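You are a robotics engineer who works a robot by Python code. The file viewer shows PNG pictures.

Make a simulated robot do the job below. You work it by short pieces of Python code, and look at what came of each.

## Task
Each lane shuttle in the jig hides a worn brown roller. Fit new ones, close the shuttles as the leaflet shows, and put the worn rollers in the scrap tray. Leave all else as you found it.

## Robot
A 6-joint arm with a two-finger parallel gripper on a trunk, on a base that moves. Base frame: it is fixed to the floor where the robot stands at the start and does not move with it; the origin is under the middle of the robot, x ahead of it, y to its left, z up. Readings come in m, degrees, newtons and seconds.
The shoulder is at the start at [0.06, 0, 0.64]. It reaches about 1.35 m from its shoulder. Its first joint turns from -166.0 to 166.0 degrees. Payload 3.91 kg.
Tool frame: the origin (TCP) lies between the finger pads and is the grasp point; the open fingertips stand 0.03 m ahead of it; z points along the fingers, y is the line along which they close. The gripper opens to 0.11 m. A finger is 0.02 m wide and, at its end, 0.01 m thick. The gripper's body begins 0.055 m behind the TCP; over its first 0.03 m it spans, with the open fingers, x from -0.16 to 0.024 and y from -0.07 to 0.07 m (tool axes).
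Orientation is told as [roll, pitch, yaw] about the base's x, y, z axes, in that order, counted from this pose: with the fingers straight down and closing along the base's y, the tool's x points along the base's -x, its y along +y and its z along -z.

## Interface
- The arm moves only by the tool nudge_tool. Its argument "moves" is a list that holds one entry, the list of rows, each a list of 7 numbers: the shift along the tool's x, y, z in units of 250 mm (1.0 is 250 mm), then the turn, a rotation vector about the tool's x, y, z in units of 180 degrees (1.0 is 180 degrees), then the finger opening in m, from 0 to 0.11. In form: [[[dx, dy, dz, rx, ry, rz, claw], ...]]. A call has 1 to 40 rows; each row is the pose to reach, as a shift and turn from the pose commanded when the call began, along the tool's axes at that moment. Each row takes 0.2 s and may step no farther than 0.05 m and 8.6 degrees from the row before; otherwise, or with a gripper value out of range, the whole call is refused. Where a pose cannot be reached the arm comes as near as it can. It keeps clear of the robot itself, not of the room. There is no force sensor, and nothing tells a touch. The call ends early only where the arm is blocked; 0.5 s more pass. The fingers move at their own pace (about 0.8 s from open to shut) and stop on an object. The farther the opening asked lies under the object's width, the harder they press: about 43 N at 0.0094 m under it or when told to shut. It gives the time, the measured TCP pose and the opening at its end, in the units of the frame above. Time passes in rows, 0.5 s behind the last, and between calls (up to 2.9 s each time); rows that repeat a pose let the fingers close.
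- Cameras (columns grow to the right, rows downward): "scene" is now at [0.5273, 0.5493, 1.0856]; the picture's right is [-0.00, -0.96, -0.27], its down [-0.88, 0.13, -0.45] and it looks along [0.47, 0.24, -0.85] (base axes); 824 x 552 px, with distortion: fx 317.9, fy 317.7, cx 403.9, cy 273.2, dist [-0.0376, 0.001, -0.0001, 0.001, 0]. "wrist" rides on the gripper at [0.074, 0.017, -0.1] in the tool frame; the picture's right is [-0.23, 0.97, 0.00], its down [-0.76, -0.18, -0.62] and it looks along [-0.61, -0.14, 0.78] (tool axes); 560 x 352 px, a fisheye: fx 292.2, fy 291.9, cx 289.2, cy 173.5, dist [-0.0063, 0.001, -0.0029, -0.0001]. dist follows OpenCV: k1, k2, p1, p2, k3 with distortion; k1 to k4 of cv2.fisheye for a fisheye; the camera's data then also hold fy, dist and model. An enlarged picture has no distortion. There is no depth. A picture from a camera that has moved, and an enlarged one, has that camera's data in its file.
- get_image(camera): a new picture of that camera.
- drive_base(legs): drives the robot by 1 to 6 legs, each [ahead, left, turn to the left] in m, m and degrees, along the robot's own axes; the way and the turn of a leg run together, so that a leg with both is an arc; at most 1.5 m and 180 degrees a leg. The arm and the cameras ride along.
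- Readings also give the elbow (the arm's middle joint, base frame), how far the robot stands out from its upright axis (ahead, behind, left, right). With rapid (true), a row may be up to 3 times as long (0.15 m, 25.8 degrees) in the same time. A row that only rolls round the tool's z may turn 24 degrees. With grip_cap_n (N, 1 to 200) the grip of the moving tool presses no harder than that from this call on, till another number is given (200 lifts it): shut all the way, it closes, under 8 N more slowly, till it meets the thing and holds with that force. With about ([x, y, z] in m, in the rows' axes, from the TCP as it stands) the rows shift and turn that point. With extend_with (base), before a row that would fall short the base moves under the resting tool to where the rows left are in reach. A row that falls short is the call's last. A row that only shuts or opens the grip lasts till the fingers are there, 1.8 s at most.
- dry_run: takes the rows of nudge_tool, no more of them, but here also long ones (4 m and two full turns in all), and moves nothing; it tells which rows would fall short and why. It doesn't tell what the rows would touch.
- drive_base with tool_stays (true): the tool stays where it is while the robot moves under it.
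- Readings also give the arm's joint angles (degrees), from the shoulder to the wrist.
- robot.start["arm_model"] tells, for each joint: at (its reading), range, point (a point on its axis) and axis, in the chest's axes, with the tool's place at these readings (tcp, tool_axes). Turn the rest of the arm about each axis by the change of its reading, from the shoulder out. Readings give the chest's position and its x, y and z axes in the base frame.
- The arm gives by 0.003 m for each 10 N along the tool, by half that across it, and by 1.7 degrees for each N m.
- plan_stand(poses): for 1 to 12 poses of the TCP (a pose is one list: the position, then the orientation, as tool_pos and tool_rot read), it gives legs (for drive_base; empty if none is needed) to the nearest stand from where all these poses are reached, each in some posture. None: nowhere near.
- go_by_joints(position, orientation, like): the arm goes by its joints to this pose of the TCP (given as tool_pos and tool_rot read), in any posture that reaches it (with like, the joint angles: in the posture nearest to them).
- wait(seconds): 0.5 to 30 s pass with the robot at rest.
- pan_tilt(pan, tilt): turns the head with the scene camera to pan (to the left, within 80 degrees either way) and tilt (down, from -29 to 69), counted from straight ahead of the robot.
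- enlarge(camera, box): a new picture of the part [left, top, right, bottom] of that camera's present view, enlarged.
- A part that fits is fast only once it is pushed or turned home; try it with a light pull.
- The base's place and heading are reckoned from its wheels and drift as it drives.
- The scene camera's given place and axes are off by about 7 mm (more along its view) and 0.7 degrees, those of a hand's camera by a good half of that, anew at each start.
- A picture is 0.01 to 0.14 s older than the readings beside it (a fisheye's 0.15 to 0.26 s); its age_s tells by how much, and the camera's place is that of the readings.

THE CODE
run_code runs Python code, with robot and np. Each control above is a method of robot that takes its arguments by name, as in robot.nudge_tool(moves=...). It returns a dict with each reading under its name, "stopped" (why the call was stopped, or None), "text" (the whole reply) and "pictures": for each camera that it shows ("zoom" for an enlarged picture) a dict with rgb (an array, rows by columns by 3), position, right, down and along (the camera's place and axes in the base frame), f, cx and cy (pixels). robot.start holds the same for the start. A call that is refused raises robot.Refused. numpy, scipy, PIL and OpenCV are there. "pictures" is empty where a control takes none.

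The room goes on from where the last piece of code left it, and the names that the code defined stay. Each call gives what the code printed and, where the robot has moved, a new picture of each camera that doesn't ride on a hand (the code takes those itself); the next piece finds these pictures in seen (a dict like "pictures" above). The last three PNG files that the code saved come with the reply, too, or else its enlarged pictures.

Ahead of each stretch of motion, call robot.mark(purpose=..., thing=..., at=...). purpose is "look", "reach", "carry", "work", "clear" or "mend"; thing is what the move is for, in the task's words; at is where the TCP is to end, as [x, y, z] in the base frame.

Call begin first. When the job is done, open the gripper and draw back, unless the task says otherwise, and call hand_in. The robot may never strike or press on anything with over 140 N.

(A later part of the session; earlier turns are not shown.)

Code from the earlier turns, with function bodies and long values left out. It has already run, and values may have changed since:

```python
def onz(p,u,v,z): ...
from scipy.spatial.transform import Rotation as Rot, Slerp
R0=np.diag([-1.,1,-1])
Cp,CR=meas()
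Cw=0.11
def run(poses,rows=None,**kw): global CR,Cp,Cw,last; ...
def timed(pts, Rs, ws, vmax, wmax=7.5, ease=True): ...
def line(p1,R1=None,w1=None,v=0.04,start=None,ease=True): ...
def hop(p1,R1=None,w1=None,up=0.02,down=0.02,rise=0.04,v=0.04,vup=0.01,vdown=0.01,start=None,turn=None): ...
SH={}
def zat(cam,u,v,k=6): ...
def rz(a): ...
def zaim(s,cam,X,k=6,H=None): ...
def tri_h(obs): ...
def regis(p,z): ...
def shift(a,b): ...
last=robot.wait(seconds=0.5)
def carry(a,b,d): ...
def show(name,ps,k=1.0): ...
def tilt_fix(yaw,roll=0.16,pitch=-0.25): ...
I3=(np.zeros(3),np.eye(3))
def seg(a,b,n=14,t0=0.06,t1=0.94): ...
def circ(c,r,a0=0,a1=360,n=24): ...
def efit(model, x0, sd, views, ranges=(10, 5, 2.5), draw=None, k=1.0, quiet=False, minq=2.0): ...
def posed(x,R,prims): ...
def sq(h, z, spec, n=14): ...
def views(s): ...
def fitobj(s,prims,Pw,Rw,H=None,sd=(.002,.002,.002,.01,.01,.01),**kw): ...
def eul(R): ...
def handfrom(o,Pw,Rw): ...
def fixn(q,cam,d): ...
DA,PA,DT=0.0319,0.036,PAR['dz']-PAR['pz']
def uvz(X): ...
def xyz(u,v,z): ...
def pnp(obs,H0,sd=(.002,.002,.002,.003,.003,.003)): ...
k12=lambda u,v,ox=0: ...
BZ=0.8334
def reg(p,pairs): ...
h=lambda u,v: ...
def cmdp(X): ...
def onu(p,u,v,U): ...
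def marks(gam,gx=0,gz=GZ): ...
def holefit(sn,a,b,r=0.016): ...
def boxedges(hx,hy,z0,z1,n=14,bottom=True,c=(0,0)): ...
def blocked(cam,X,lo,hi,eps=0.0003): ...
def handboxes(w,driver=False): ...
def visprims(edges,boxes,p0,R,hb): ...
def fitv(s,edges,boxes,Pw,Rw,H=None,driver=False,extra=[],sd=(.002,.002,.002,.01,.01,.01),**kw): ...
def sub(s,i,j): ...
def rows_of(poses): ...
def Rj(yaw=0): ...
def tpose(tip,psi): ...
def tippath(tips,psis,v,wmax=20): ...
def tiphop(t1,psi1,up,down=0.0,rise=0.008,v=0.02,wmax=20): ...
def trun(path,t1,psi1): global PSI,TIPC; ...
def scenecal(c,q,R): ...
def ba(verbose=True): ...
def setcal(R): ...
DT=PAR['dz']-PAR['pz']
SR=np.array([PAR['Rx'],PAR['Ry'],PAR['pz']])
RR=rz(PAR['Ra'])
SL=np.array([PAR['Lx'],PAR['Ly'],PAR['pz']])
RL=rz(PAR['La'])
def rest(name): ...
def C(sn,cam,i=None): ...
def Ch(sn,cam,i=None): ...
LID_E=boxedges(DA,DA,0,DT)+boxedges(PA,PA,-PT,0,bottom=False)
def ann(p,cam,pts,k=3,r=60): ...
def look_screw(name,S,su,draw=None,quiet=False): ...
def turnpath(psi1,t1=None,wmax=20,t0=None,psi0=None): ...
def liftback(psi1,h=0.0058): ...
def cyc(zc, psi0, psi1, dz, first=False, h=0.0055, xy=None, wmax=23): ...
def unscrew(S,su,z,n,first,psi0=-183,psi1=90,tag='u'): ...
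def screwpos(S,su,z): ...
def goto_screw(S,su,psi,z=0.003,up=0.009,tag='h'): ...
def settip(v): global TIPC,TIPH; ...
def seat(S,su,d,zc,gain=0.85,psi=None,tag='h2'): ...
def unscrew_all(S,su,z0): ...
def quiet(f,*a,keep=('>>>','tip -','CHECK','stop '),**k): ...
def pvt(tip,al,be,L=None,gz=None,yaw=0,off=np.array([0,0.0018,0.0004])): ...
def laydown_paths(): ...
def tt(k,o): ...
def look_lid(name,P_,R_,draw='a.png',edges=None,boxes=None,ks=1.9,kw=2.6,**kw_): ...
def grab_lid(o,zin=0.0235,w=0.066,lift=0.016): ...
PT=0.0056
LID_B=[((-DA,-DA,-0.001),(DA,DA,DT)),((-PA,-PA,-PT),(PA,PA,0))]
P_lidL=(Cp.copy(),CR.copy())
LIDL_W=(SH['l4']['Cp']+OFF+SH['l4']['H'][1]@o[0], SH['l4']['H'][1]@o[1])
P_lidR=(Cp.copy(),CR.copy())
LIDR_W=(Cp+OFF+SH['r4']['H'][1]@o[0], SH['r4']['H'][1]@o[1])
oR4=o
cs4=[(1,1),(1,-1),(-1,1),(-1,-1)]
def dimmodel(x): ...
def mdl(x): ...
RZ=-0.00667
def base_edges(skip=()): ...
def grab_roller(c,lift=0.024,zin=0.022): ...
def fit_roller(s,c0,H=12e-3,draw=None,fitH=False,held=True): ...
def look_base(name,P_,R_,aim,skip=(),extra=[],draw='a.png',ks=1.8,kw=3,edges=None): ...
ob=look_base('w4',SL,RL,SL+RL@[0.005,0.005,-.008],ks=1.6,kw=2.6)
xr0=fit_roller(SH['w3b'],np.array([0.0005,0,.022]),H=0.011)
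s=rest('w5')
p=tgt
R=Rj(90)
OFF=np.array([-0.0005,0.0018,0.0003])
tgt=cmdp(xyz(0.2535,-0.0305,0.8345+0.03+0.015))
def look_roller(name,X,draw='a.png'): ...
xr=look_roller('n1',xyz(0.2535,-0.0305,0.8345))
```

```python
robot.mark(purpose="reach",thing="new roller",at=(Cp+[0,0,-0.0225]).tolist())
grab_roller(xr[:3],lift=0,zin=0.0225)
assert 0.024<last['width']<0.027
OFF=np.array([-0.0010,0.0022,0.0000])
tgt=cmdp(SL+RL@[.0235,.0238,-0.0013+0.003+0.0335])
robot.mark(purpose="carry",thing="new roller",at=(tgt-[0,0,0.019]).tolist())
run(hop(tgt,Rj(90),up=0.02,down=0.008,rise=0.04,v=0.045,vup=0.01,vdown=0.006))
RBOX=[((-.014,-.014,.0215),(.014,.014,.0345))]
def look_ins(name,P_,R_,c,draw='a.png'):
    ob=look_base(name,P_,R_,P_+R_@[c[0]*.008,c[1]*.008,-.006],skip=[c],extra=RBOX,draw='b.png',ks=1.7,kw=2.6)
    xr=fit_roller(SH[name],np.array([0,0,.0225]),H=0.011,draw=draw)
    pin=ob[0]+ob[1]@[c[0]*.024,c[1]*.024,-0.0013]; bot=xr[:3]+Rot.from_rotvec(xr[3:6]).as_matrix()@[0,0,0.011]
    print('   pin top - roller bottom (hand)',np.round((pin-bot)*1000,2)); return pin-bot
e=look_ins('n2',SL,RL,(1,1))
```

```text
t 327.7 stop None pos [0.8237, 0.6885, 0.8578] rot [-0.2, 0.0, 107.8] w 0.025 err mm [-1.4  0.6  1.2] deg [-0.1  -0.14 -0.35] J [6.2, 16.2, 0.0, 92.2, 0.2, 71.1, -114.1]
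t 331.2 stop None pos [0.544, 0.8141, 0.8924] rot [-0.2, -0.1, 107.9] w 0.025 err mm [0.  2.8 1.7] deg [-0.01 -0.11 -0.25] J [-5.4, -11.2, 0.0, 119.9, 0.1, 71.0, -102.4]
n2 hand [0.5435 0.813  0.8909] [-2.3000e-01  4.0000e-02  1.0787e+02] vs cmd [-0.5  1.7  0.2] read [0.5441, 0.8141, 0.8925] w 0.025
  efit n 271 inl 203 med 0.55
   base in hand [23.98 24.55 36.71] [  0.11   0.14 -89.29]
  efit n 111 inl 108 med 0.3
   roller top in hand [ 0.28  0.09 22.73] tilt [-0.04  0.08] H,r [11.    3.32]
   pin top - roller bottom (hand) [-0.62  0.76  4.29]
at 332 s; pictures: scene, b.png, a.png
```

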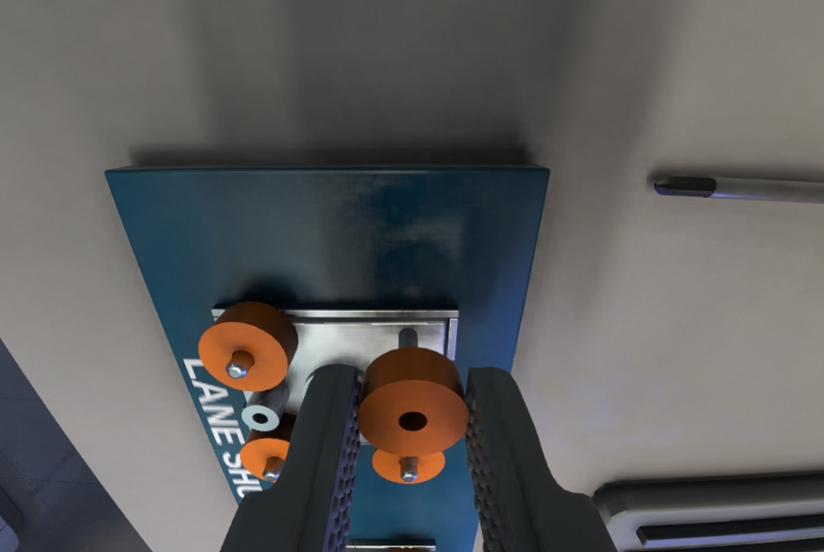

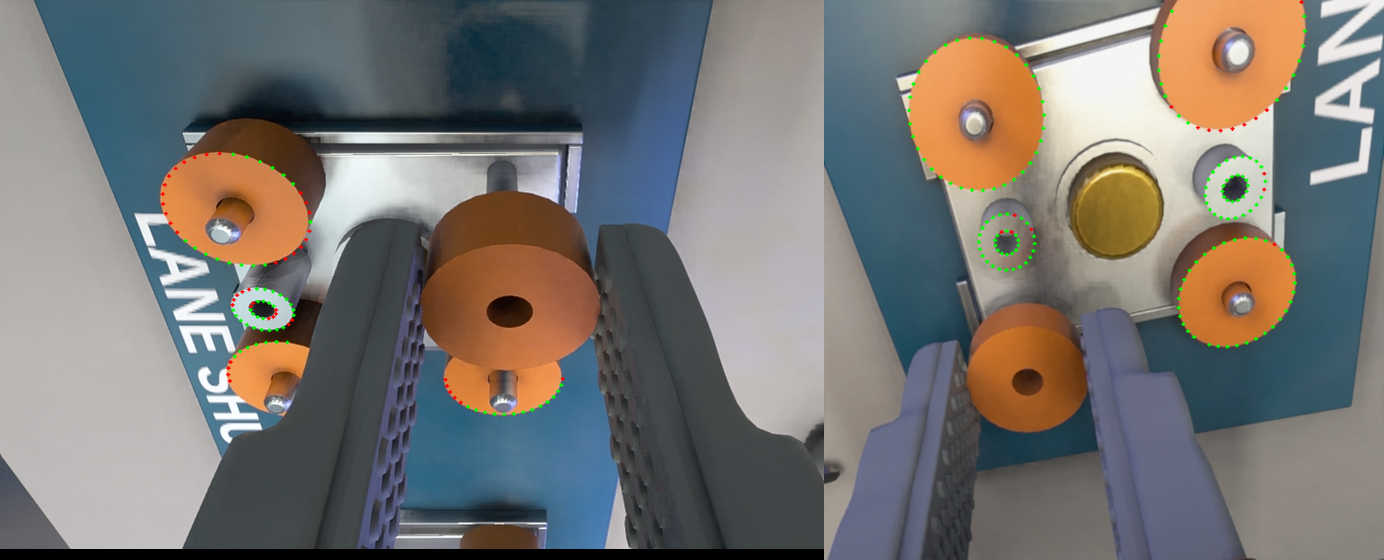

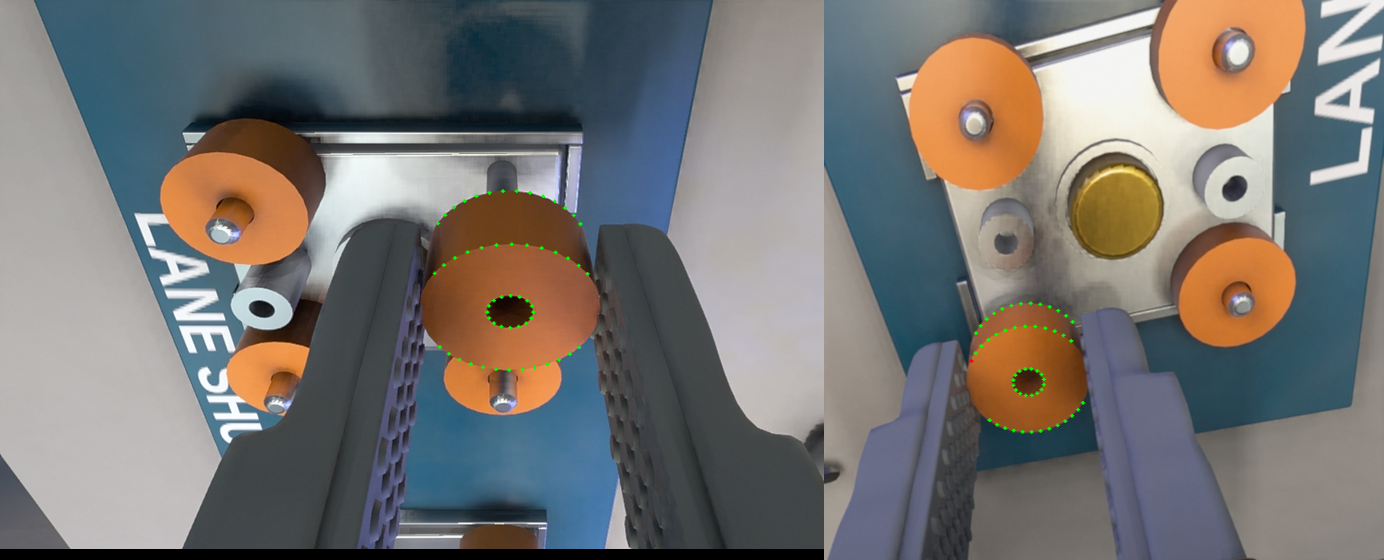

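```python
def insert_roller(e):
    pa=Cp+CR@[e[0]*.9,e[1]*.9,e[2]-0.002]; pb=Cp+CR@[e[0]*.9,e[1]*.9,e[2]+0.0164]
    run(timed([Cp,pa,pa+(pb-pa)*0.3,pb],[CR]*4,[Cw]*4,np.array([0.0015,0.002,0.005])))
robot.mark(purpose="work",thing="new roller",at=(Cp+[0,0,-0.0207]).tolist())
insert_roller(e)
e2=look_ins('n3',SL,RL,(1,1))
import os; os.remove('b.png')
```

```text
t 333.8 stop None pos [0.5426, 0.8146, 0.8713] rot [-0.3, 0.0, 107.9] w 0.025 err mm [-0.6  3.   1.2] deg [-0.07 -0.23 -0.25] J [-5.6, -10.7, 0.0, 121.7, 0.1, 68.7, -102.3]
n3 hand [0.5412 0.815  0.87  ] [-1.4000e-01  9.0000e-02  1.0782e+02] vs cmd [-1.9  3.3 -0. ] read [0.5425, 0.8144, 0.8712] w 0.025
  efit n 269 inl 223 med 0.42
   base in hand [24.93 23.58 16.  ] [ -0.18   0.39 -89.47]
  efit n 103 inl 95 med 0.37
   roller top in hand [ 0.29  0.06 22.76] tilt [-0.14  0.04] H,r [11.    3.41]
   pin top - roller bottom (hand) [  0.42  -0.27 -16.22]
at 334 s; pictures: scene, a.png
```

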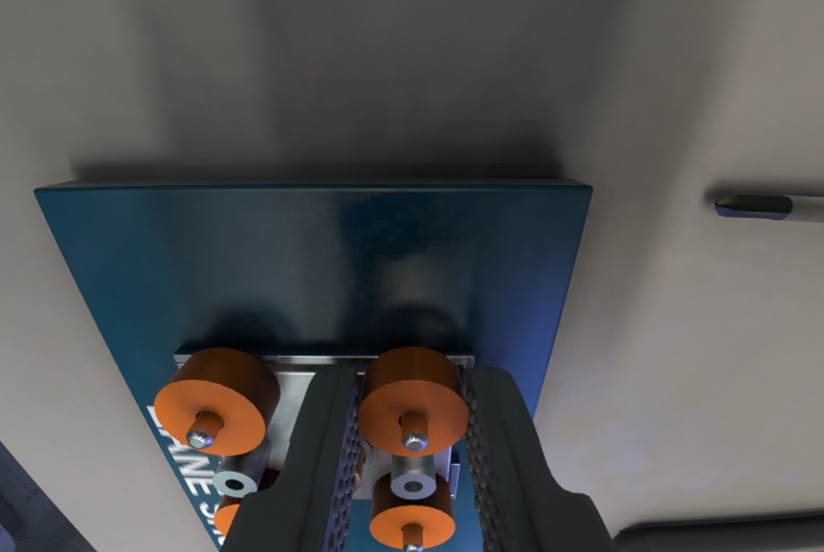

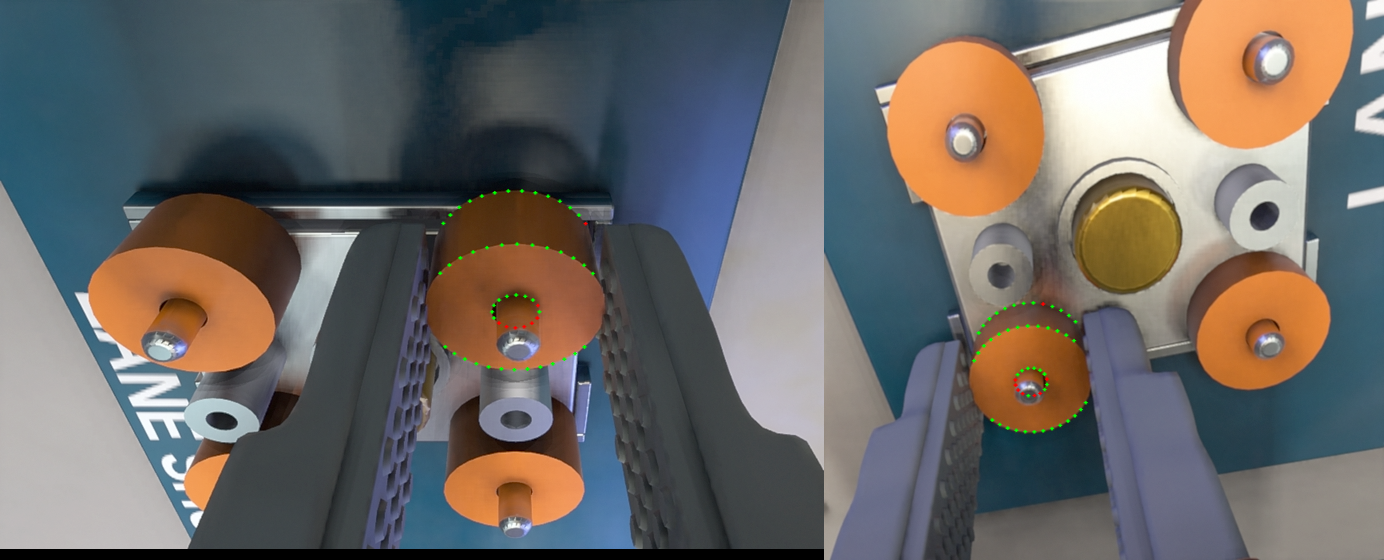

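```python
T1=C('t1','scene',1)
print([uvz(onz(T1,u-824,v,.8194)) for u,v in ((1447,549),(1648,283))])
N1=C('n1','scene'); print([uvz(onz(N1,u,v,.8194)) for u,v in ((745,552),(824,463))])
E1=C('e1','scene'); print([uvz(onz(E1,u,v,.8194)) for u,v in ((20,486),(200,492))])
OFF=np.array([-0.0005,0.0012,0.0003])
tgt=cmdp(xyz(0.316,-0.377,0.8345+0.03+0.018))
st=(Cp,CR,0.035)
path=hop(tgt,Rj(0),0.040,up=0.02,down=0.008,rise=0.06,v=0.045,vup=0.012,vdown=0.012,start=st)
print(len(path),robot.dry_run(moves=[rows_of(path+[(tgt-[0,0,0.027],Rj(0),0.04)])])['text'])
```

```text
[array([ 0.459 , -0.5033,  0.8194]), array([ 0.4597, -0.3577,  0.8194])]
[array([ 0.4669, -0.2063,  0.8194]), array([ 0.4611, -0.1159,  0.8194])]
[array([ 0.4823, -0.4687,  0.8194]), array([ 0.4642, -0.156 ,  0.8194])]
21 every row is in reach
at 334 s; pictures: scene
```

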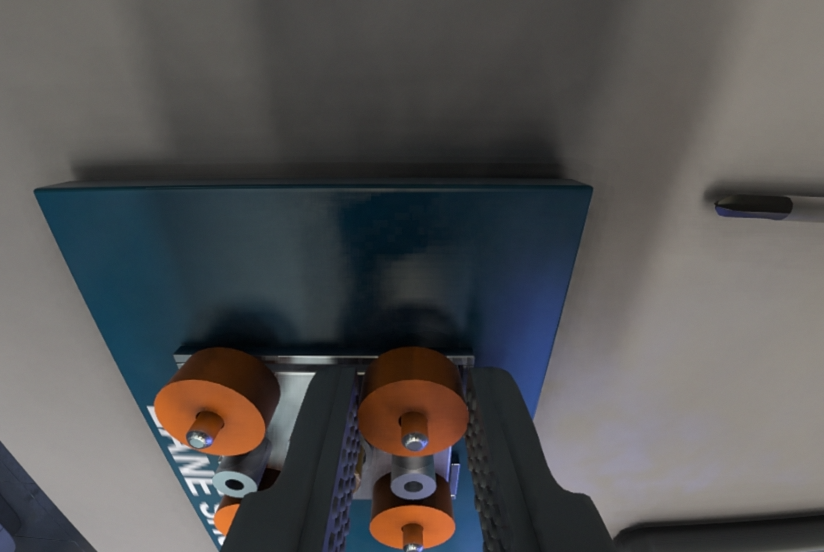

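```python
robot.mark(purpose="clear",thing="new roller",at=(Cp+[0,0,0.02]).tolist())
run([(Cp,CR,0.035)])
robot.mark(purpose="reach",thing="second new roller",at=tgt.tolist())
run(path)
xr=look_roller('n4',xyz(0.316,-0.377,0.8345))
```

```text
t 334.8 stop None pos [0.5424, 0.8141, 0.8711] rot [-0.2, -0.1, 107.9] w 0.0351 err mm [-0.8  2.5  1. ] deg [-0.01 -0.11 -0.25] J [-5.5, -10.7, 0.0, 121.7, 0.1, 68.8, -102.4]
t 339.6 stop None pos [0.99, 0.3766, 0.8828] rot [0.1, -0.1, 18.1] w 0.0397 err mm [-0.5 -0.4  0.6] deg [-0.04 -0.01 -0.05] J [23.4, 42.9, 0.0, 46.5, 0.2, 90.2, -41.5]
n4 hand [0.9896 0.3773 0.8827] [ 0.11 -0.14 18.2 ] vs cmd [-1.   0.3  0.5] read [0.9901, 0.3767, 0.8828] w 0.0397
  efit n 140 inl 139 med 0.23
   roller top in hand [-1.61  1.37 47.81] tilt [ 0.09 -0.01] H,r [11.    3.35]
at 340 s; pictures: scene, a.png
```

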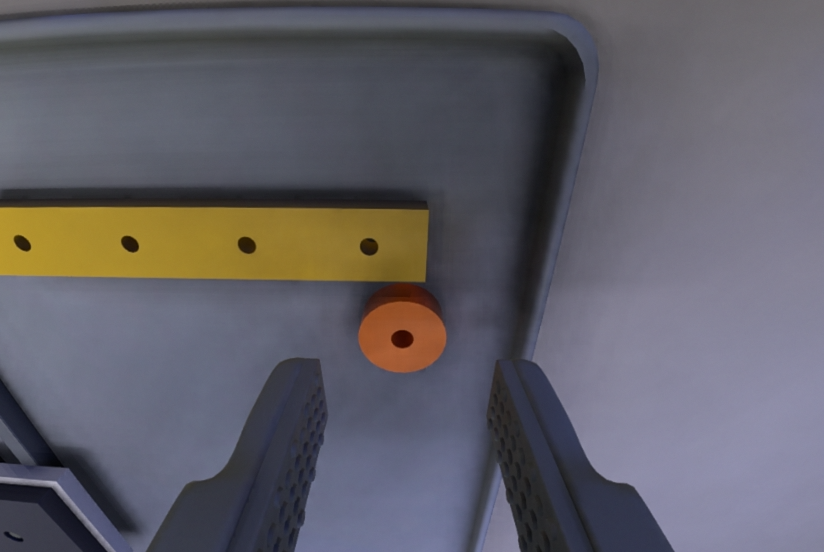

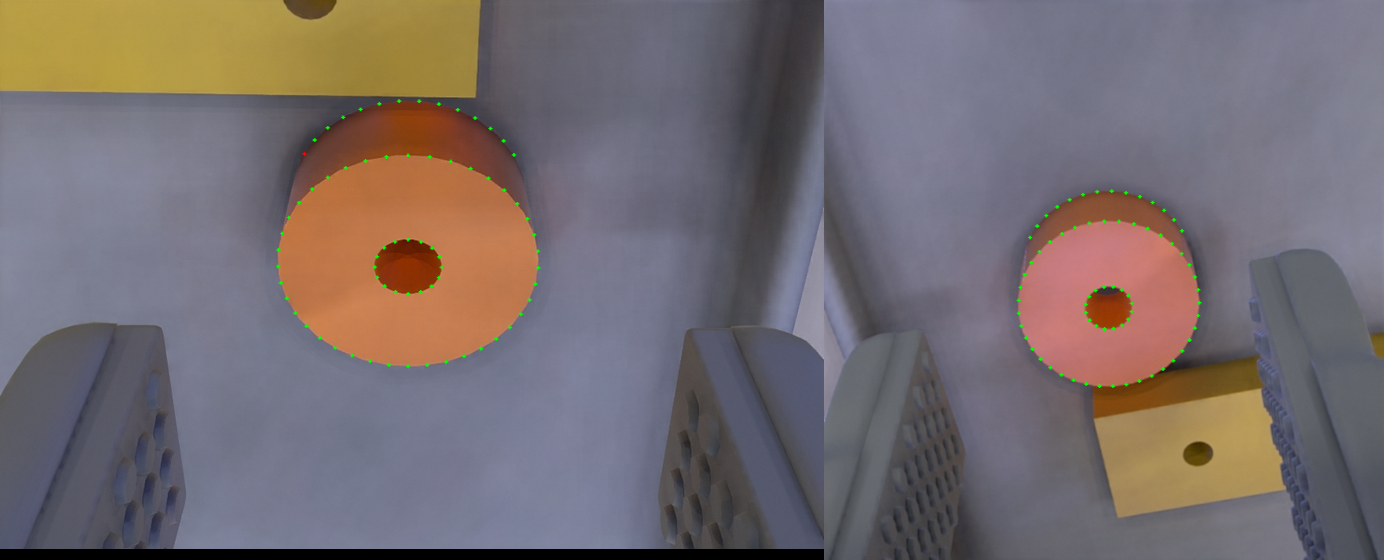

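```python
robot.mark(purpose="reach",thing="second new roller",at=(Cp+[0,0,-0.025]).tolist())
grab_roller(xr[:3],lift=0,zin=0.0225)
assert 0.024<last['width']<0.027
OFF=np.array([-0.0015,0.0022,0.0000])
tgt=cmdp(SR+RR@[-.0236,-.024,-0.0013+0.003+0.0335])
robot.mark(purpose="carry",thing="second new roller",at=(tgt-[0,0,0.019]).tolist())
run(hop(tgt,Rj(90),up=0.022,down=0.008,rise=0.055,v=0.045,vup=0.01,vdown=0.006))
e=look_ins('n5',SR,RR,(-1,-1),draw=None)
```

```text
t 342.7 stop None pos [0.9901, 0.379, 0.858] rot [0.3, -0.1, 18.2] w 0.025 err mm [-1.6  0.1  1.1] deg [0.15 0.05 0.05] J [23.2, 42.8, 0.0, 49.3, 0.3, 87.7, -41.4]
t 347.6 stop None pos [0.559, 0.6097, 0.8912] rot [-0.3, -0.2, 108.1] w 0.025 err mm [-1.3  1.5  0.5] deg [ 0.12 -0.17 -0.05] J [18.5, -7.3, 0.0, 116.4, 0.3, 70.6, -126.6]
n5 hand [0.5596 0.6099 0.8911] [-3.8000e-01 -4.0000e-02  1.0798e+02] vs cmd [-0.6  1.7  0.3] read [0.5591, 0.6097, 0.8913] w 0.025
  efit n 223 inl 204 med 0.35
   base in hand [-24.56 -23.13  36.53] [ -0.16   0.09 -89.17]
  efit n 111 inl 103 med 0.37
   roller top in hand [ 0.11  0.1  22.68] tilt [0.19 0.08] H,r [11.    3.33]
   pin top - roller bottom (hand) [-0.34  0.46  4.05]
at 348 s; pictures: scene, b.png
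```

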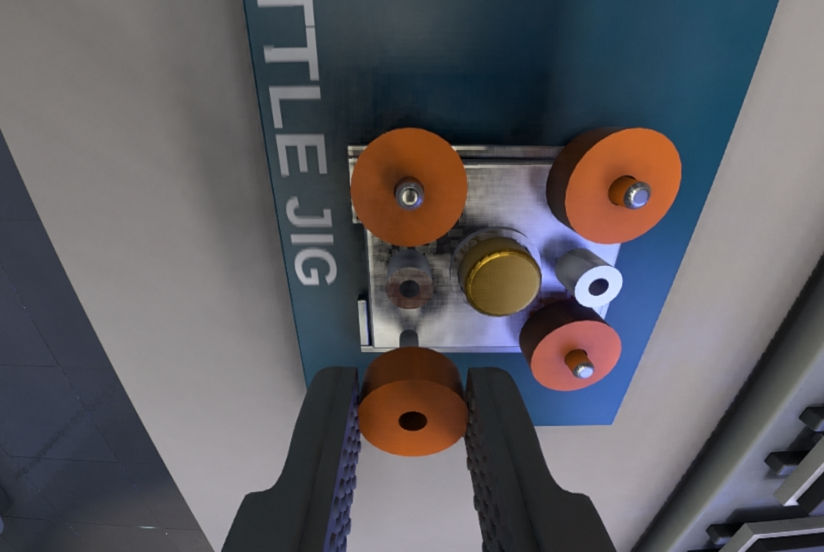

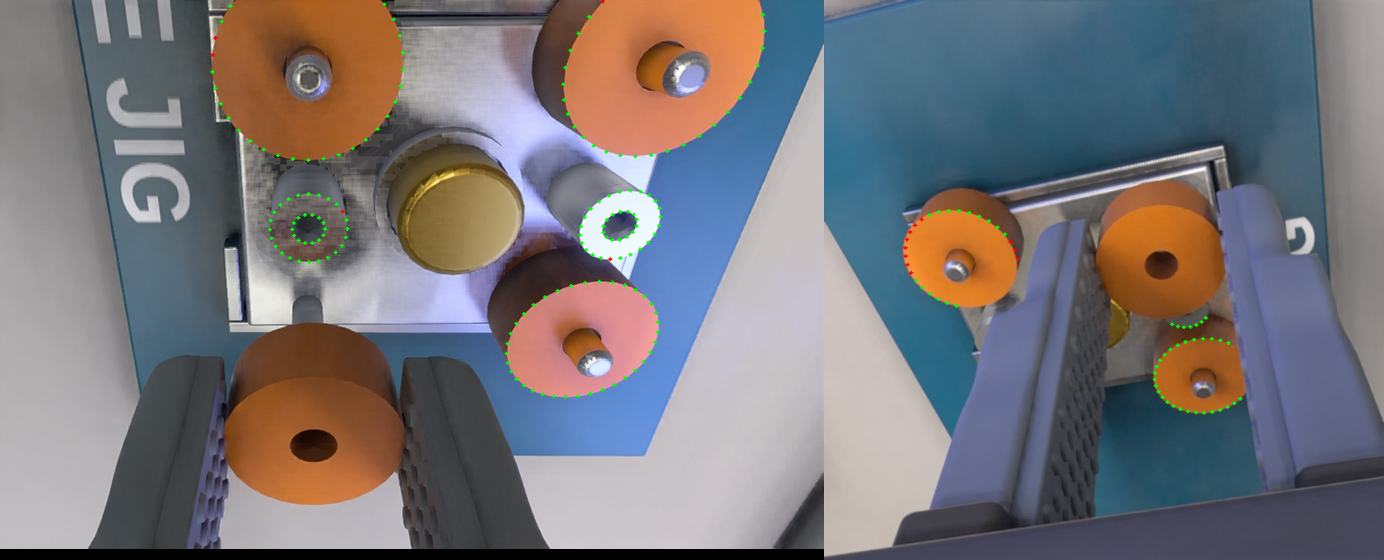

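```python
robot.mark(purpose="work",thing="second new roller",at=(Cp+[0,0,-0.0205]).tolist())
insert_roller(e)
e2=look_ins('n6',SR,RR,(-1,-1),draw=None)
```

```text
t 350.1 stop None pos [0.5578, 0.6094, 0.8712] rot [-0.3, -0.2, 108.1] w 0.025 err mm [-2.   0.9  0.9] deg [ 0.12 -0.17 -0.05] J [18.5, -6.8, 0.0, 118.1, 0.3, 68.4, -126.6]
n6 hand [0.5591 0.6111 0.8708] [-3.80e-01 -5.00e-02  1.08e+02] vs cmd [-0.7  2.7  0.5] read [0.5574, 0.6096, 0.8712] w 0.025
  efit n 224 inl 216 med 0.25
   base in hand [-24.42 -23.83  16.13] [ -0.14   0.22 -89.33]
  efit n 105 inl 95 med 0.35
   roller top in hand [ 0.13  0.09 22.63] tilt [0.14 0.24] H,r [11.    3.42]
   pin top - roller bottom (hand) [ -0.32  -0.17 -16.35]
at 351 s; pictures: scene, b.png
```

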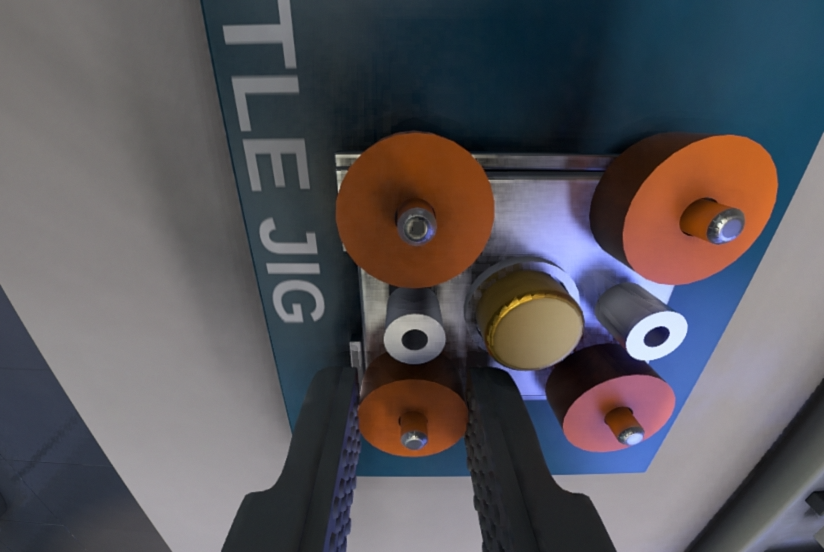

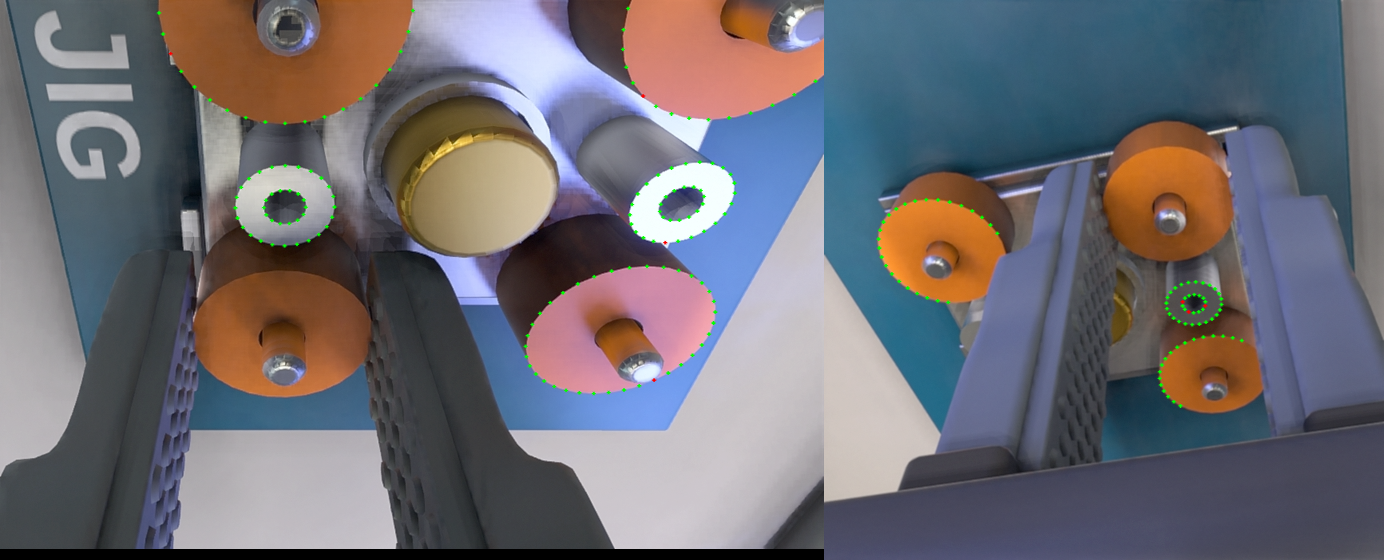

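```python
robot.mark(purpose="clear",thing="second new roller",at=(Cp+[0,0,0.02]).tolist())
run([(Cp,CR,0.035)])
OFF=np.array([-0.0007,0.0015,0.0004])
tgt=P_lidR[0]+P_lidR[1]@[oR4[0][0],oR4[0][1],0]+[0,0,0.018]
robot.mark(purpose="reach",thing="right shuttle's lid",at=tgt.tolist())
run(hop(tgt,Rj(0.1),0.084,up=0.02,down=0.008,rise=0.04,vup=0.012,vdown=0.012))
o=look_lid('c1',*LIDR_W)
```

```text
t 351.1 stop None pos [0.5573, 0.6089, 0.871] rot [-0.3, -0.3, 108.1] w 0.0348 err mm [-2.5  0.4  0.7] deg [ 0.21 -0.14 -0.05] J [18.6, -6.8, 0.0, 118.1, 0.3, 68.4, -126.7]
t 355.2 stop None pos [0.8288, 0.5152, 0.8786] rot [-0.1, -0.3, 18.1] w 0.0843 err mm [-1.4 -0.5  0.3] deg [-0.17 -0.26 -0.15] J [18.7, 19.8, 0.0, 84.9, 0.1, 74.9, -36.8]
c1 hand [0.8291 0.516  0.8786] [ 0.   -0.03 18.09] vs cmd [-1.1  0.4  0.3] read [0.8287, 0.5152, 0.8786] w 0.0843
  efit n 222 inl 211 med 0.4
   lid in hand [-0.11  0.28 40.87] [0.12 0.17 0.2 ]
at 356 s; pictures: scene, a.png
```

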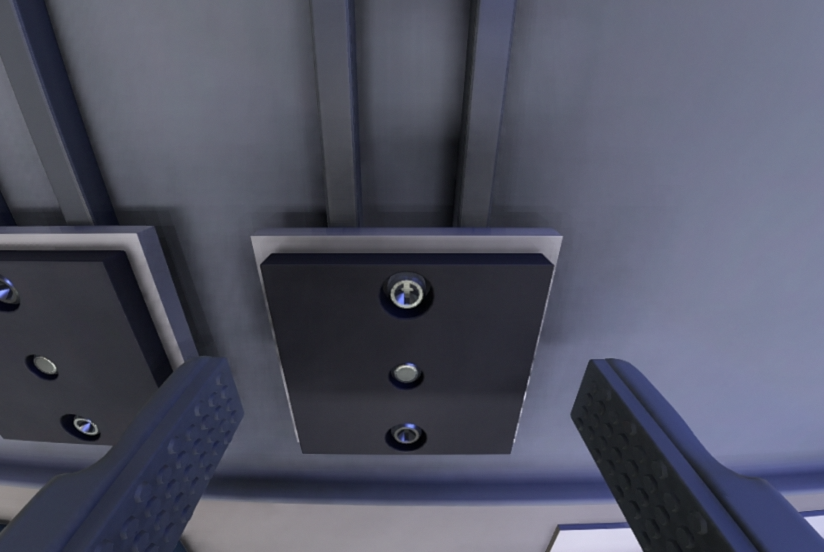

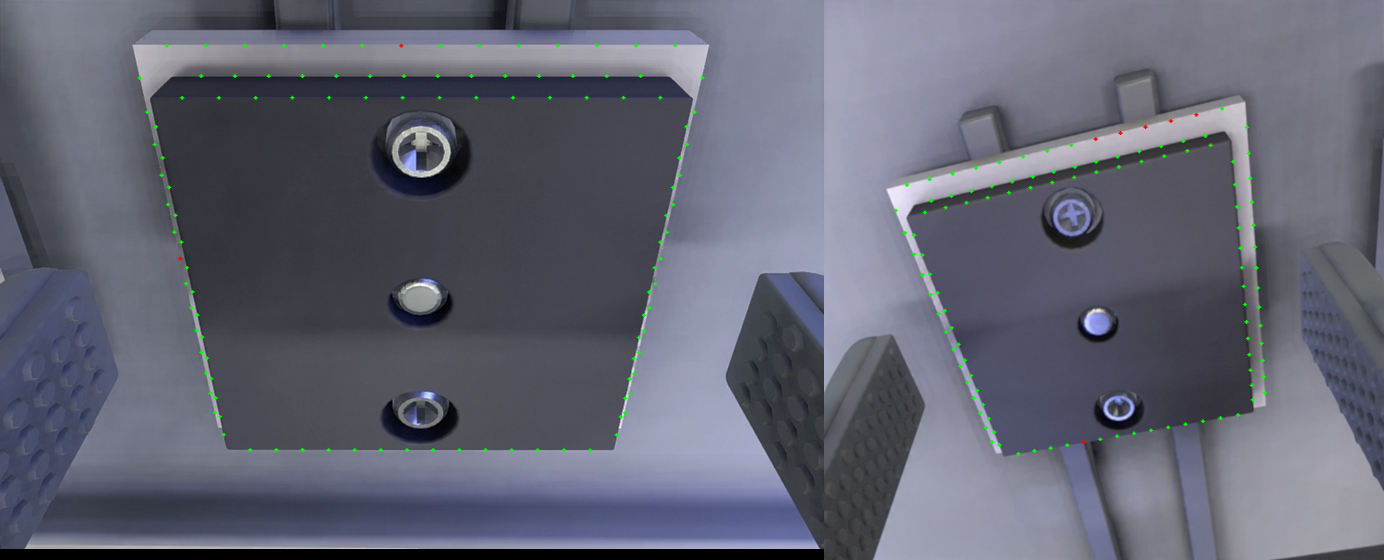

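```python
robot.mark(purpose="reach",thing="right shuttle's lid",at=(Cp+[0,0,-0.0174]).tolist())
grab_lid(o,lift=0)
assert 0.069<last['width']<0.073
OFF=np.array([-0.0008,0.0019,0.0003])
tgt=cmdp(SR+[0.0003,0.0003,0.0235+0.015])
robot.mark(purpose="carry",thing="right shuttle's lid",at=(tgt-[0,0,0.015]).tolist())
run(hop(tgt,Rj(0.4),up=0.03,down=0.008,rise=0.04,v=0.035,vup=0.008,vdown=0.006))
def look_close(name,P_,R_,gap):
    s=rest(name); s['H']=H=((s['H'][0]+2*(Cp+OFF))/3,s['H'][1])
    s['zs']=[zaim(s,'scene',P_+[0,0,gap],1.5)]; s['zw']=[zaim(s,'wrist',P_+[0,0,gap],2.3)]
    ol=fitv(s,LID_E,LID_B,np.array([0,0,0.0235]),R0,H=I3,ranges=(14,8,4,2.5),sd=(.002,.001,.002,.01,.005,.005))
    lb=[(ol[0]+[-PA-.001,-PA-.001,-.001],ol[0]+[PA+.001,PA+.001,PT+.001]),(ol[0]+[-DA,-DA,-DT],ol[0]+[DA,DA,0])]
    s2=dict(s); s2['zs']=[zaim(s,'scene',P_+R_@[.03,0,-.008],2.4)]; s2['zw']=[zaim(s,'wrist',P_+R_@[-.03,0,-.008],3.6)]
    E=base_edges()+[circ([a*.024,b*.024,RZ-.011],.013,n=36) for a,b in cs4]
    E=[circ([su*.024,0,-PT],.006,n=40) for su in (1,-1)]+[circ([a*.024,b*.024,RZ],.013,n=72) for a,b in cs4]+[circ([a*.024,b*.024,RZ-.011],.013,*((-60,60) if a>0 else (120,240)),16) for a,b in cs4]
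    ob=fitv(s2,E,[],P_,R_,extra=lb,ranges=(14,8,4,2.5),sd=(.002,.002,.0015,.003,.003,.012),draw='a.png')
    d=ob[1].T@(ol[0]-ob[0]); rr=eul(ob[1].T@ol[1]); s['ol'],s['ob']=ol,ob
    print('   lid in hand',np.round(ol[0]*1000,2),eul(R0@ol[1]),' lid on base',np.round(d*1000,2),rr); return d,rr
d,rr=look_close('c2',SR+[0.0003,0.0003,0],rz(0.6)@RR,0.015)
```

```text
t 357.9 stop None pos [0.8291, 0.5162, 0.8607] rot [0.0, -0.2, 18.1] w 0.071 err mm [-1.2  0.2 -0.2] deg [-0.1  -0.14 -0.35] J [18.7, 20.2, 0.0, 86.1, 0.2, 73.4, -36.9]
t 361.8 stop None pos [0.5743, 0.6397, 0.8946] rot [0.1, -0.1, 18.7] w 0.071 err mm [-0.7  0.8  0.9] deg [-0.04 -0.01  0.15] J [14.6, -6.8, 0.0, 115.5, 0.1, 71.1, -33.3]
c2 hand [0.5744 0.6412 0.8941] [ 0.09 -0.02 18.6 ] vs cmd [-0.6  2.3  0.3] read [0.5738, 0.64, 0.8942] w 0.071
  efit n 187 inl 157 med 0.27
  efit n 136 inl 93 med 0.48
   lid in hand [-0.   -0.08 23.72] [-0.04  0.12  0.14]  lid on base [ 0.24  0.22 16.3 ] [0.02 0.23 0.17]
at 362 s; pictures: scene, a.png
```

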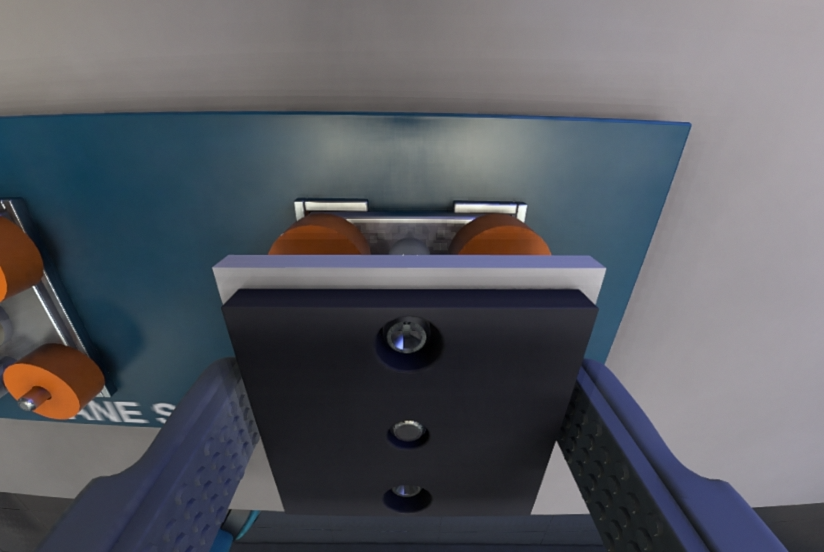

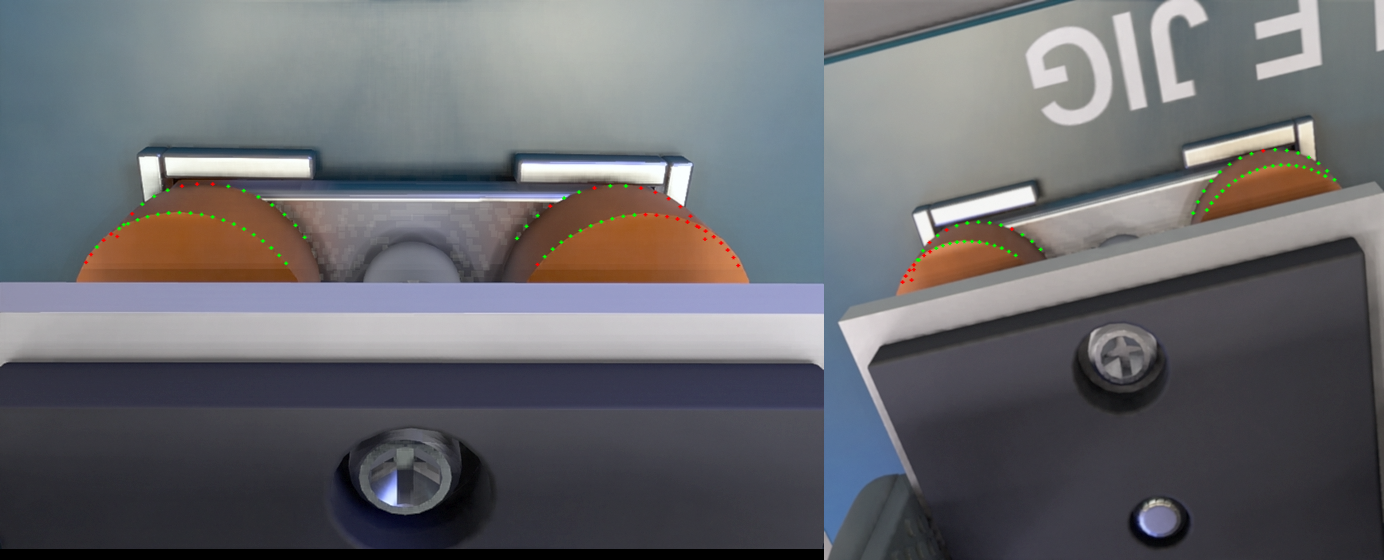

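```python
robot.mark(purpose="work",thing="right shuttle's lid",at=(Cp+[0,0,-0.0155]).tolist())
p=Cp+RR@[-d[0]*.8,-d[1]*.8,-0.0100]; R=rz(-rr[2]*.8)@CR
run(line(p,R,v=0.003))
d,rr=look_close('c3',SR+[0.0003,0.0003,0],rz(0.6)@RR,0.005)
```

```text
t 363.6 stop None pos [0.5742, 0.64, 0.8862] rot [0.1, -0.1, 18.7] w 0.071 err mm [-0.7  1.3  2.5] deg [-0.04 -0.01  0.29] J [14.7, -6.5, 0.0, 116.4, 0.1, 70.0, -33.3]
c3 hand [0.5745 0.6396 0.8842] [ 0.1   0.09 18.14] vs cmd [-0.4  0.9  0.4] read [0.5754, 0.6396, 0.8851] w 0.071
  efit n 188 inl 160 med 0.27
  efit n 88 inl 70 med 0.41
   lid in hand [-1.000e-02 -8.000e-02  2.372e+01] [-0.02  0.09  0.14]  lid on base [ 0.49 -0.45  4.84] [-0.49 -0.28 -0.27]
at 364 s; pictures: scene, a.png
```

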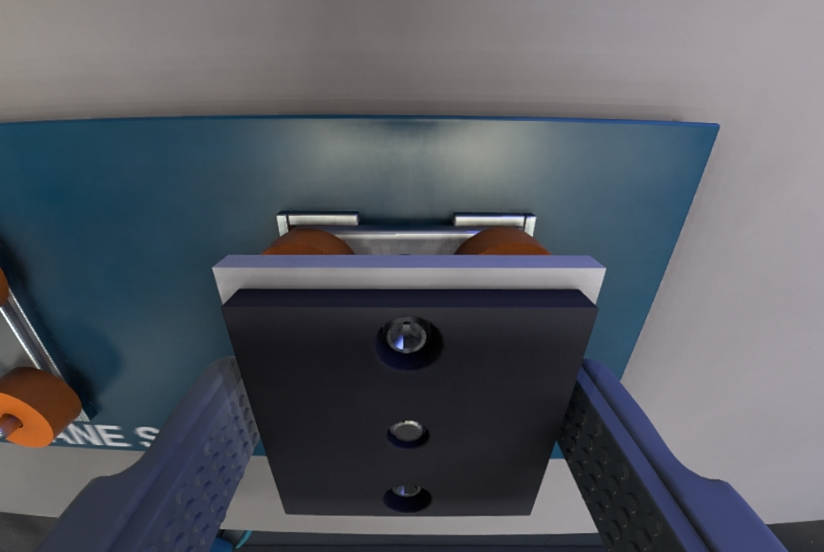

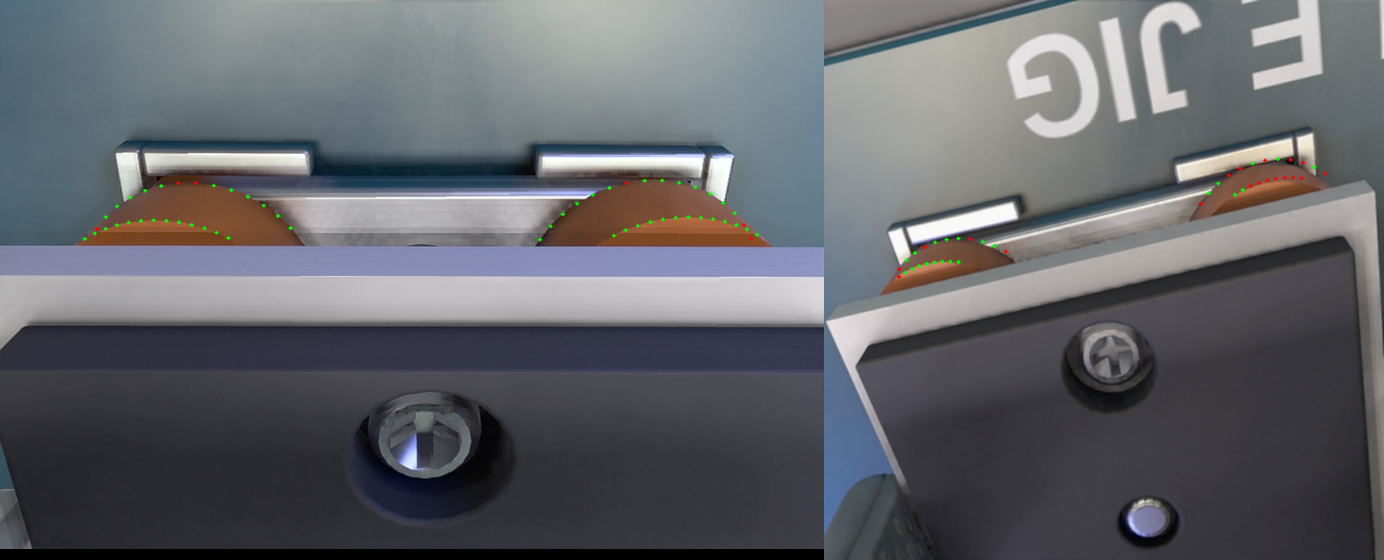

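```python
p=Cp+RR@[-0.0002,0.0003,-0.0060]
run(line(p,v=0.0025))
d,rr=look_close('c4',SR+[0.0003,0.0003,0],rz(0.6)@RR,0.0)
```

```text
t 365.4 stop None pos [0.5742, 0.6407, 0.8786] rot [0.1, 0.0, 18.1] w 0.071 err mm [-0.4  1.8  0.9] deg [-0.07  0.08 -0.31] J [14.6, -6.4, 0.0, 116.9, 0.1, 69.4, -32.8]
c4 hand [0.5734 0.6414 0.8787] [ 0.03 -0.03 18.17] vs cmd [-1.1  2.5  1. ] read [0.5742, 0.6407, 0.8786] w 0.071
  efit n 187 inl 141 med 0.33
  efit n 49 inl 39 med 0.35
   lid in hand [-1.000e-02 -9.000e-02  2.371e+01] [-0.03  0.09  0.13]  lid on base [-0.28  0.36  0.81] [ 0.33  0.01 -0.19]
at 366 s; pictures: scene, a.png
```

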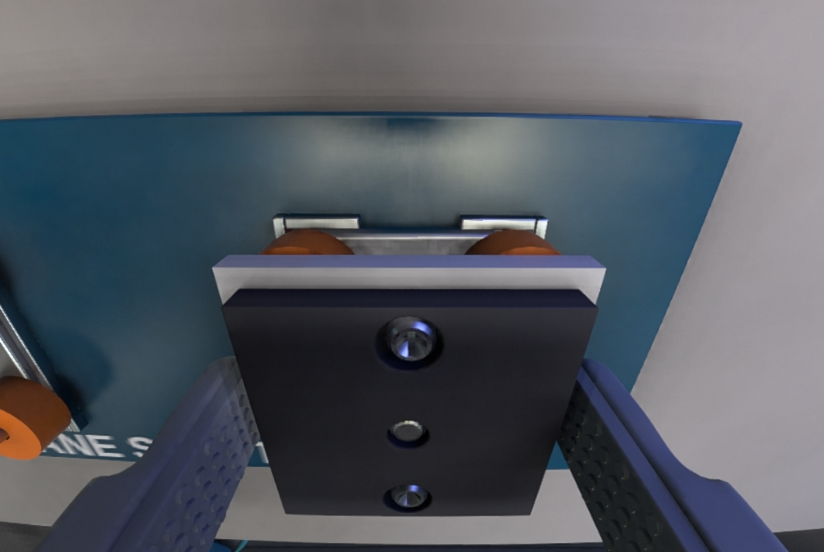

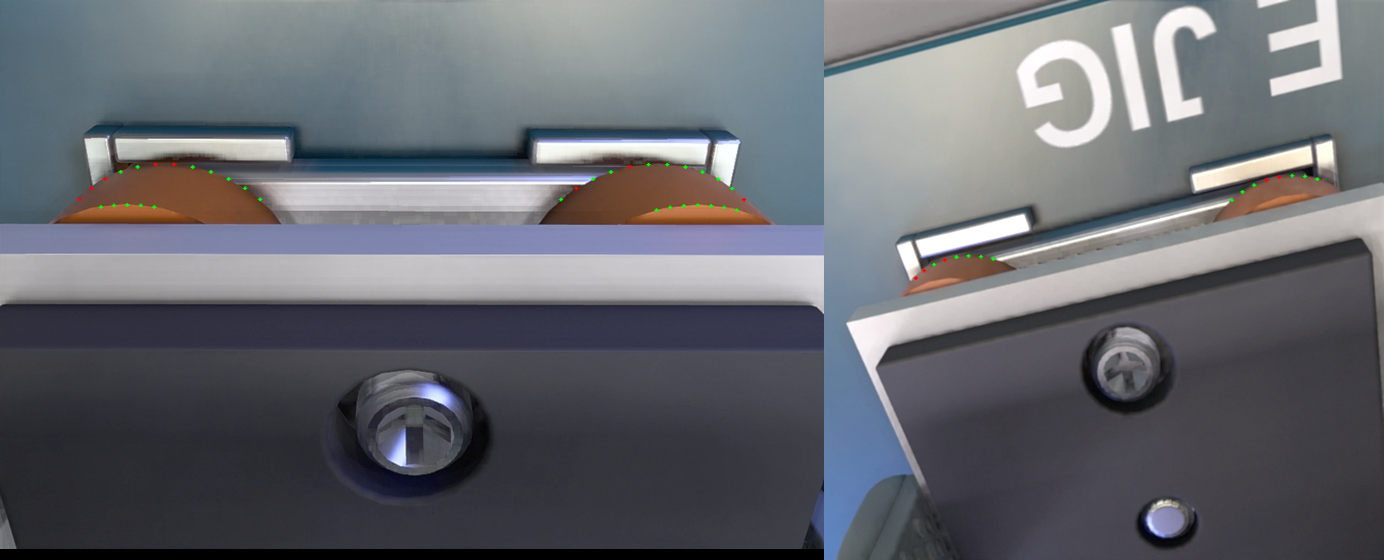

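```python
robot.mark(purpose="clear",thing="right shuttle's lid",at=(Cp+[0,0,0.02]).tolist())
run([(Cp,CR,0.084)])
NEST=[seg([su*0.0396,sv*0.0325,BZ-0.8553],[su*0.0396,sv*0.012,BZ-0.8553],12,0.1,0.9) for su in (1,-1) for sv in (1,-1)]
def lid_height(s,o,P_,R_):
    # far and near bracket edges seen from opposite sides give the nest's height under the lid
    pr=[(P,T,'s' if P[0,0]>0 else 'w') for P,T in NEST]
    x=efit(lambda x:posed(x,o[1],pr),np.r_[o[0],0,0,0],[.001,1e-6,.002,1e-6,1e-6,.01],views(s),ranges=(6,3,2),quiet=True)
    return np.round(o[1].T@(o[0]-x[:3])*1000,2)
o=look_lid('c5',SR,rz(0.5)@RR,ks=1.5,kw=2.3)
print('now',lid_height(SH['c5'],o,SR,RR))
for k in ('r1','l1'): setcal(SH[k]['H'][1]); print(k,lid_height(SH[k],SH[k]['o'],SR,RR))
setcal(SH['s3']['H'][1]); o3=fitv(SH['s3'],LID_E,LID_B,SR,RR); print('s3',lid_height(SH['s3'],o3,SR,RR))
```

```text
t 366.5 stop None pos [0.5738, 0.6411, 0.878] rot [0.1, 0.0, 18.1] w 0.084 err mm [-0.8  2.2  0.3] deg [-0.07  0.08 -0.31] J [14.6, -6.4, 0.0, 117.0, 0.1, 69.3, -32.8]
c5 hand [0.5732 0.6426 0.8776] [ 0.07  0.12 18.17] vs cmd [-1.4  3.7 -0.1] read [0.5738, 0.641, 0.8781] w 0.084
  efit n 198 inl 159 med 0.38
   lid in hand [-0.3  -0.52 22.58] [-0.17  0.02  0.15]
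now [ 0.17  0.01 -2.16]
r1 [-0.13  0.   -0.09]
l1 [-0.5   0.01 -0.3 ]
  efit n 224 inl 190 med 0.42
s3 [-0.42  0.   -0.29]
at 367 s; pictures: scene, a.png
```

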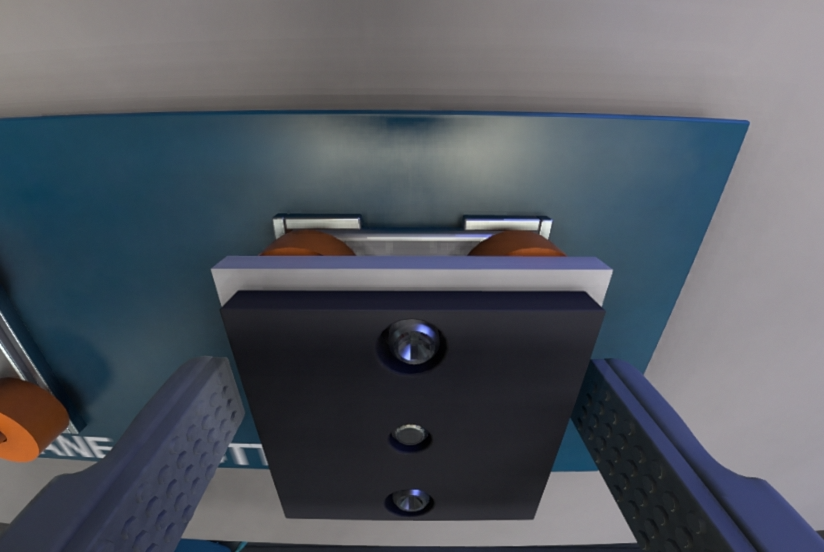

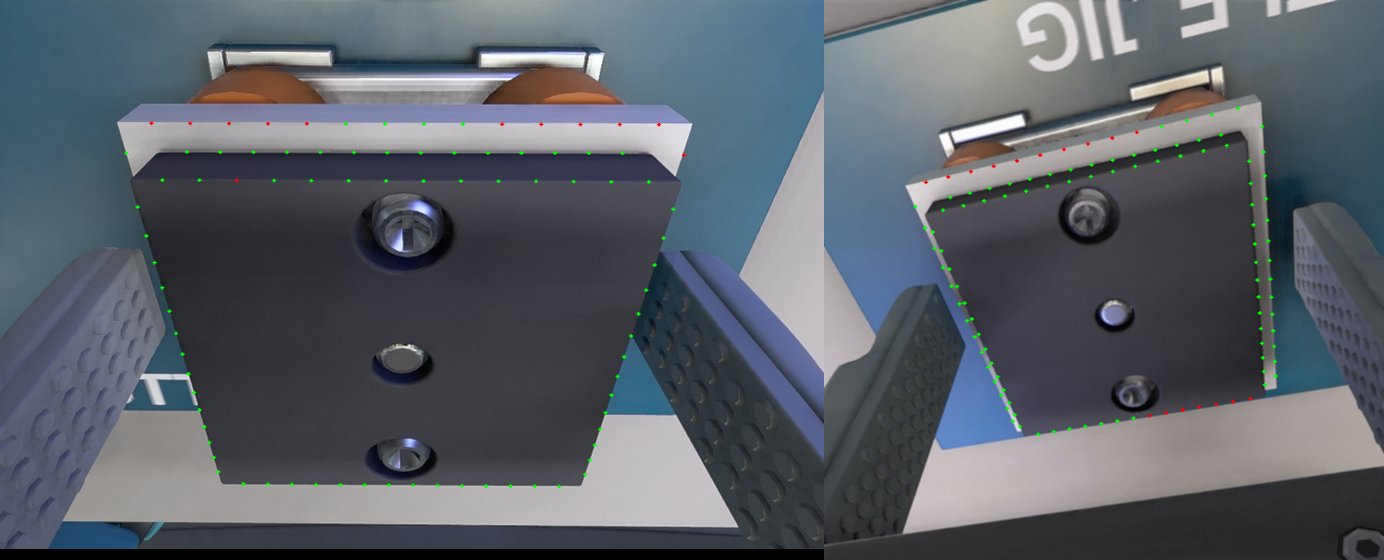

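```python
setcal(SH['c5']['H'][1])
SR2=(Cp+OFF+SH['c5']['H'][1]@o[0], SH['c5']['H'][1]@o[1]); print(uvz(SR2[0]),eul(SR2[1]))
OFF=np.array([-0.0007,0.0015,0.0004])
tgt=P_lidL[0]+P_lidL[1]@[0.00108,-0.0006,0]+[0,0,0.019]
robot.mark(purpose="reach",thing="left shuttle's lid",at=tgt.tolist())
run(hop(tgt,Rj(-0.1),0.084,up=0.02,down=0.008,rise=0.025,vup=0.012,vdown=0.012))
o=look_lid('c6',*LIDL_W)
```

```text
[ 2.000e-04 -2.000e-04  8.555e-01] [-0.1   0.14 18.33]
t 369.8 stop None pos [0.797, 0.6101, 0.8782] rot [0.1, 0.1, 18.1] w 0.084 err mm [-2.1 -0.1  0.1] deg [-0.1   0.18  0.05] J [12.5, 14.6, 0.0, 92.2, 0.2, 73.0, -30.6]
c6 hand [0.798  0.6107 0.8789] [1.400e-01 1.000e-02 1.814e+01] vs cmd [-1.1  0.6  0.9] read [0.797, 0.6101, 0.8783] w 0.084
  efit n 220 inl 198 med 0.35
   lid in hand [-0.56  0.27 40.91] [-0.06  0.   -0.25]
at 370 s; pictures: scene, a.png
```

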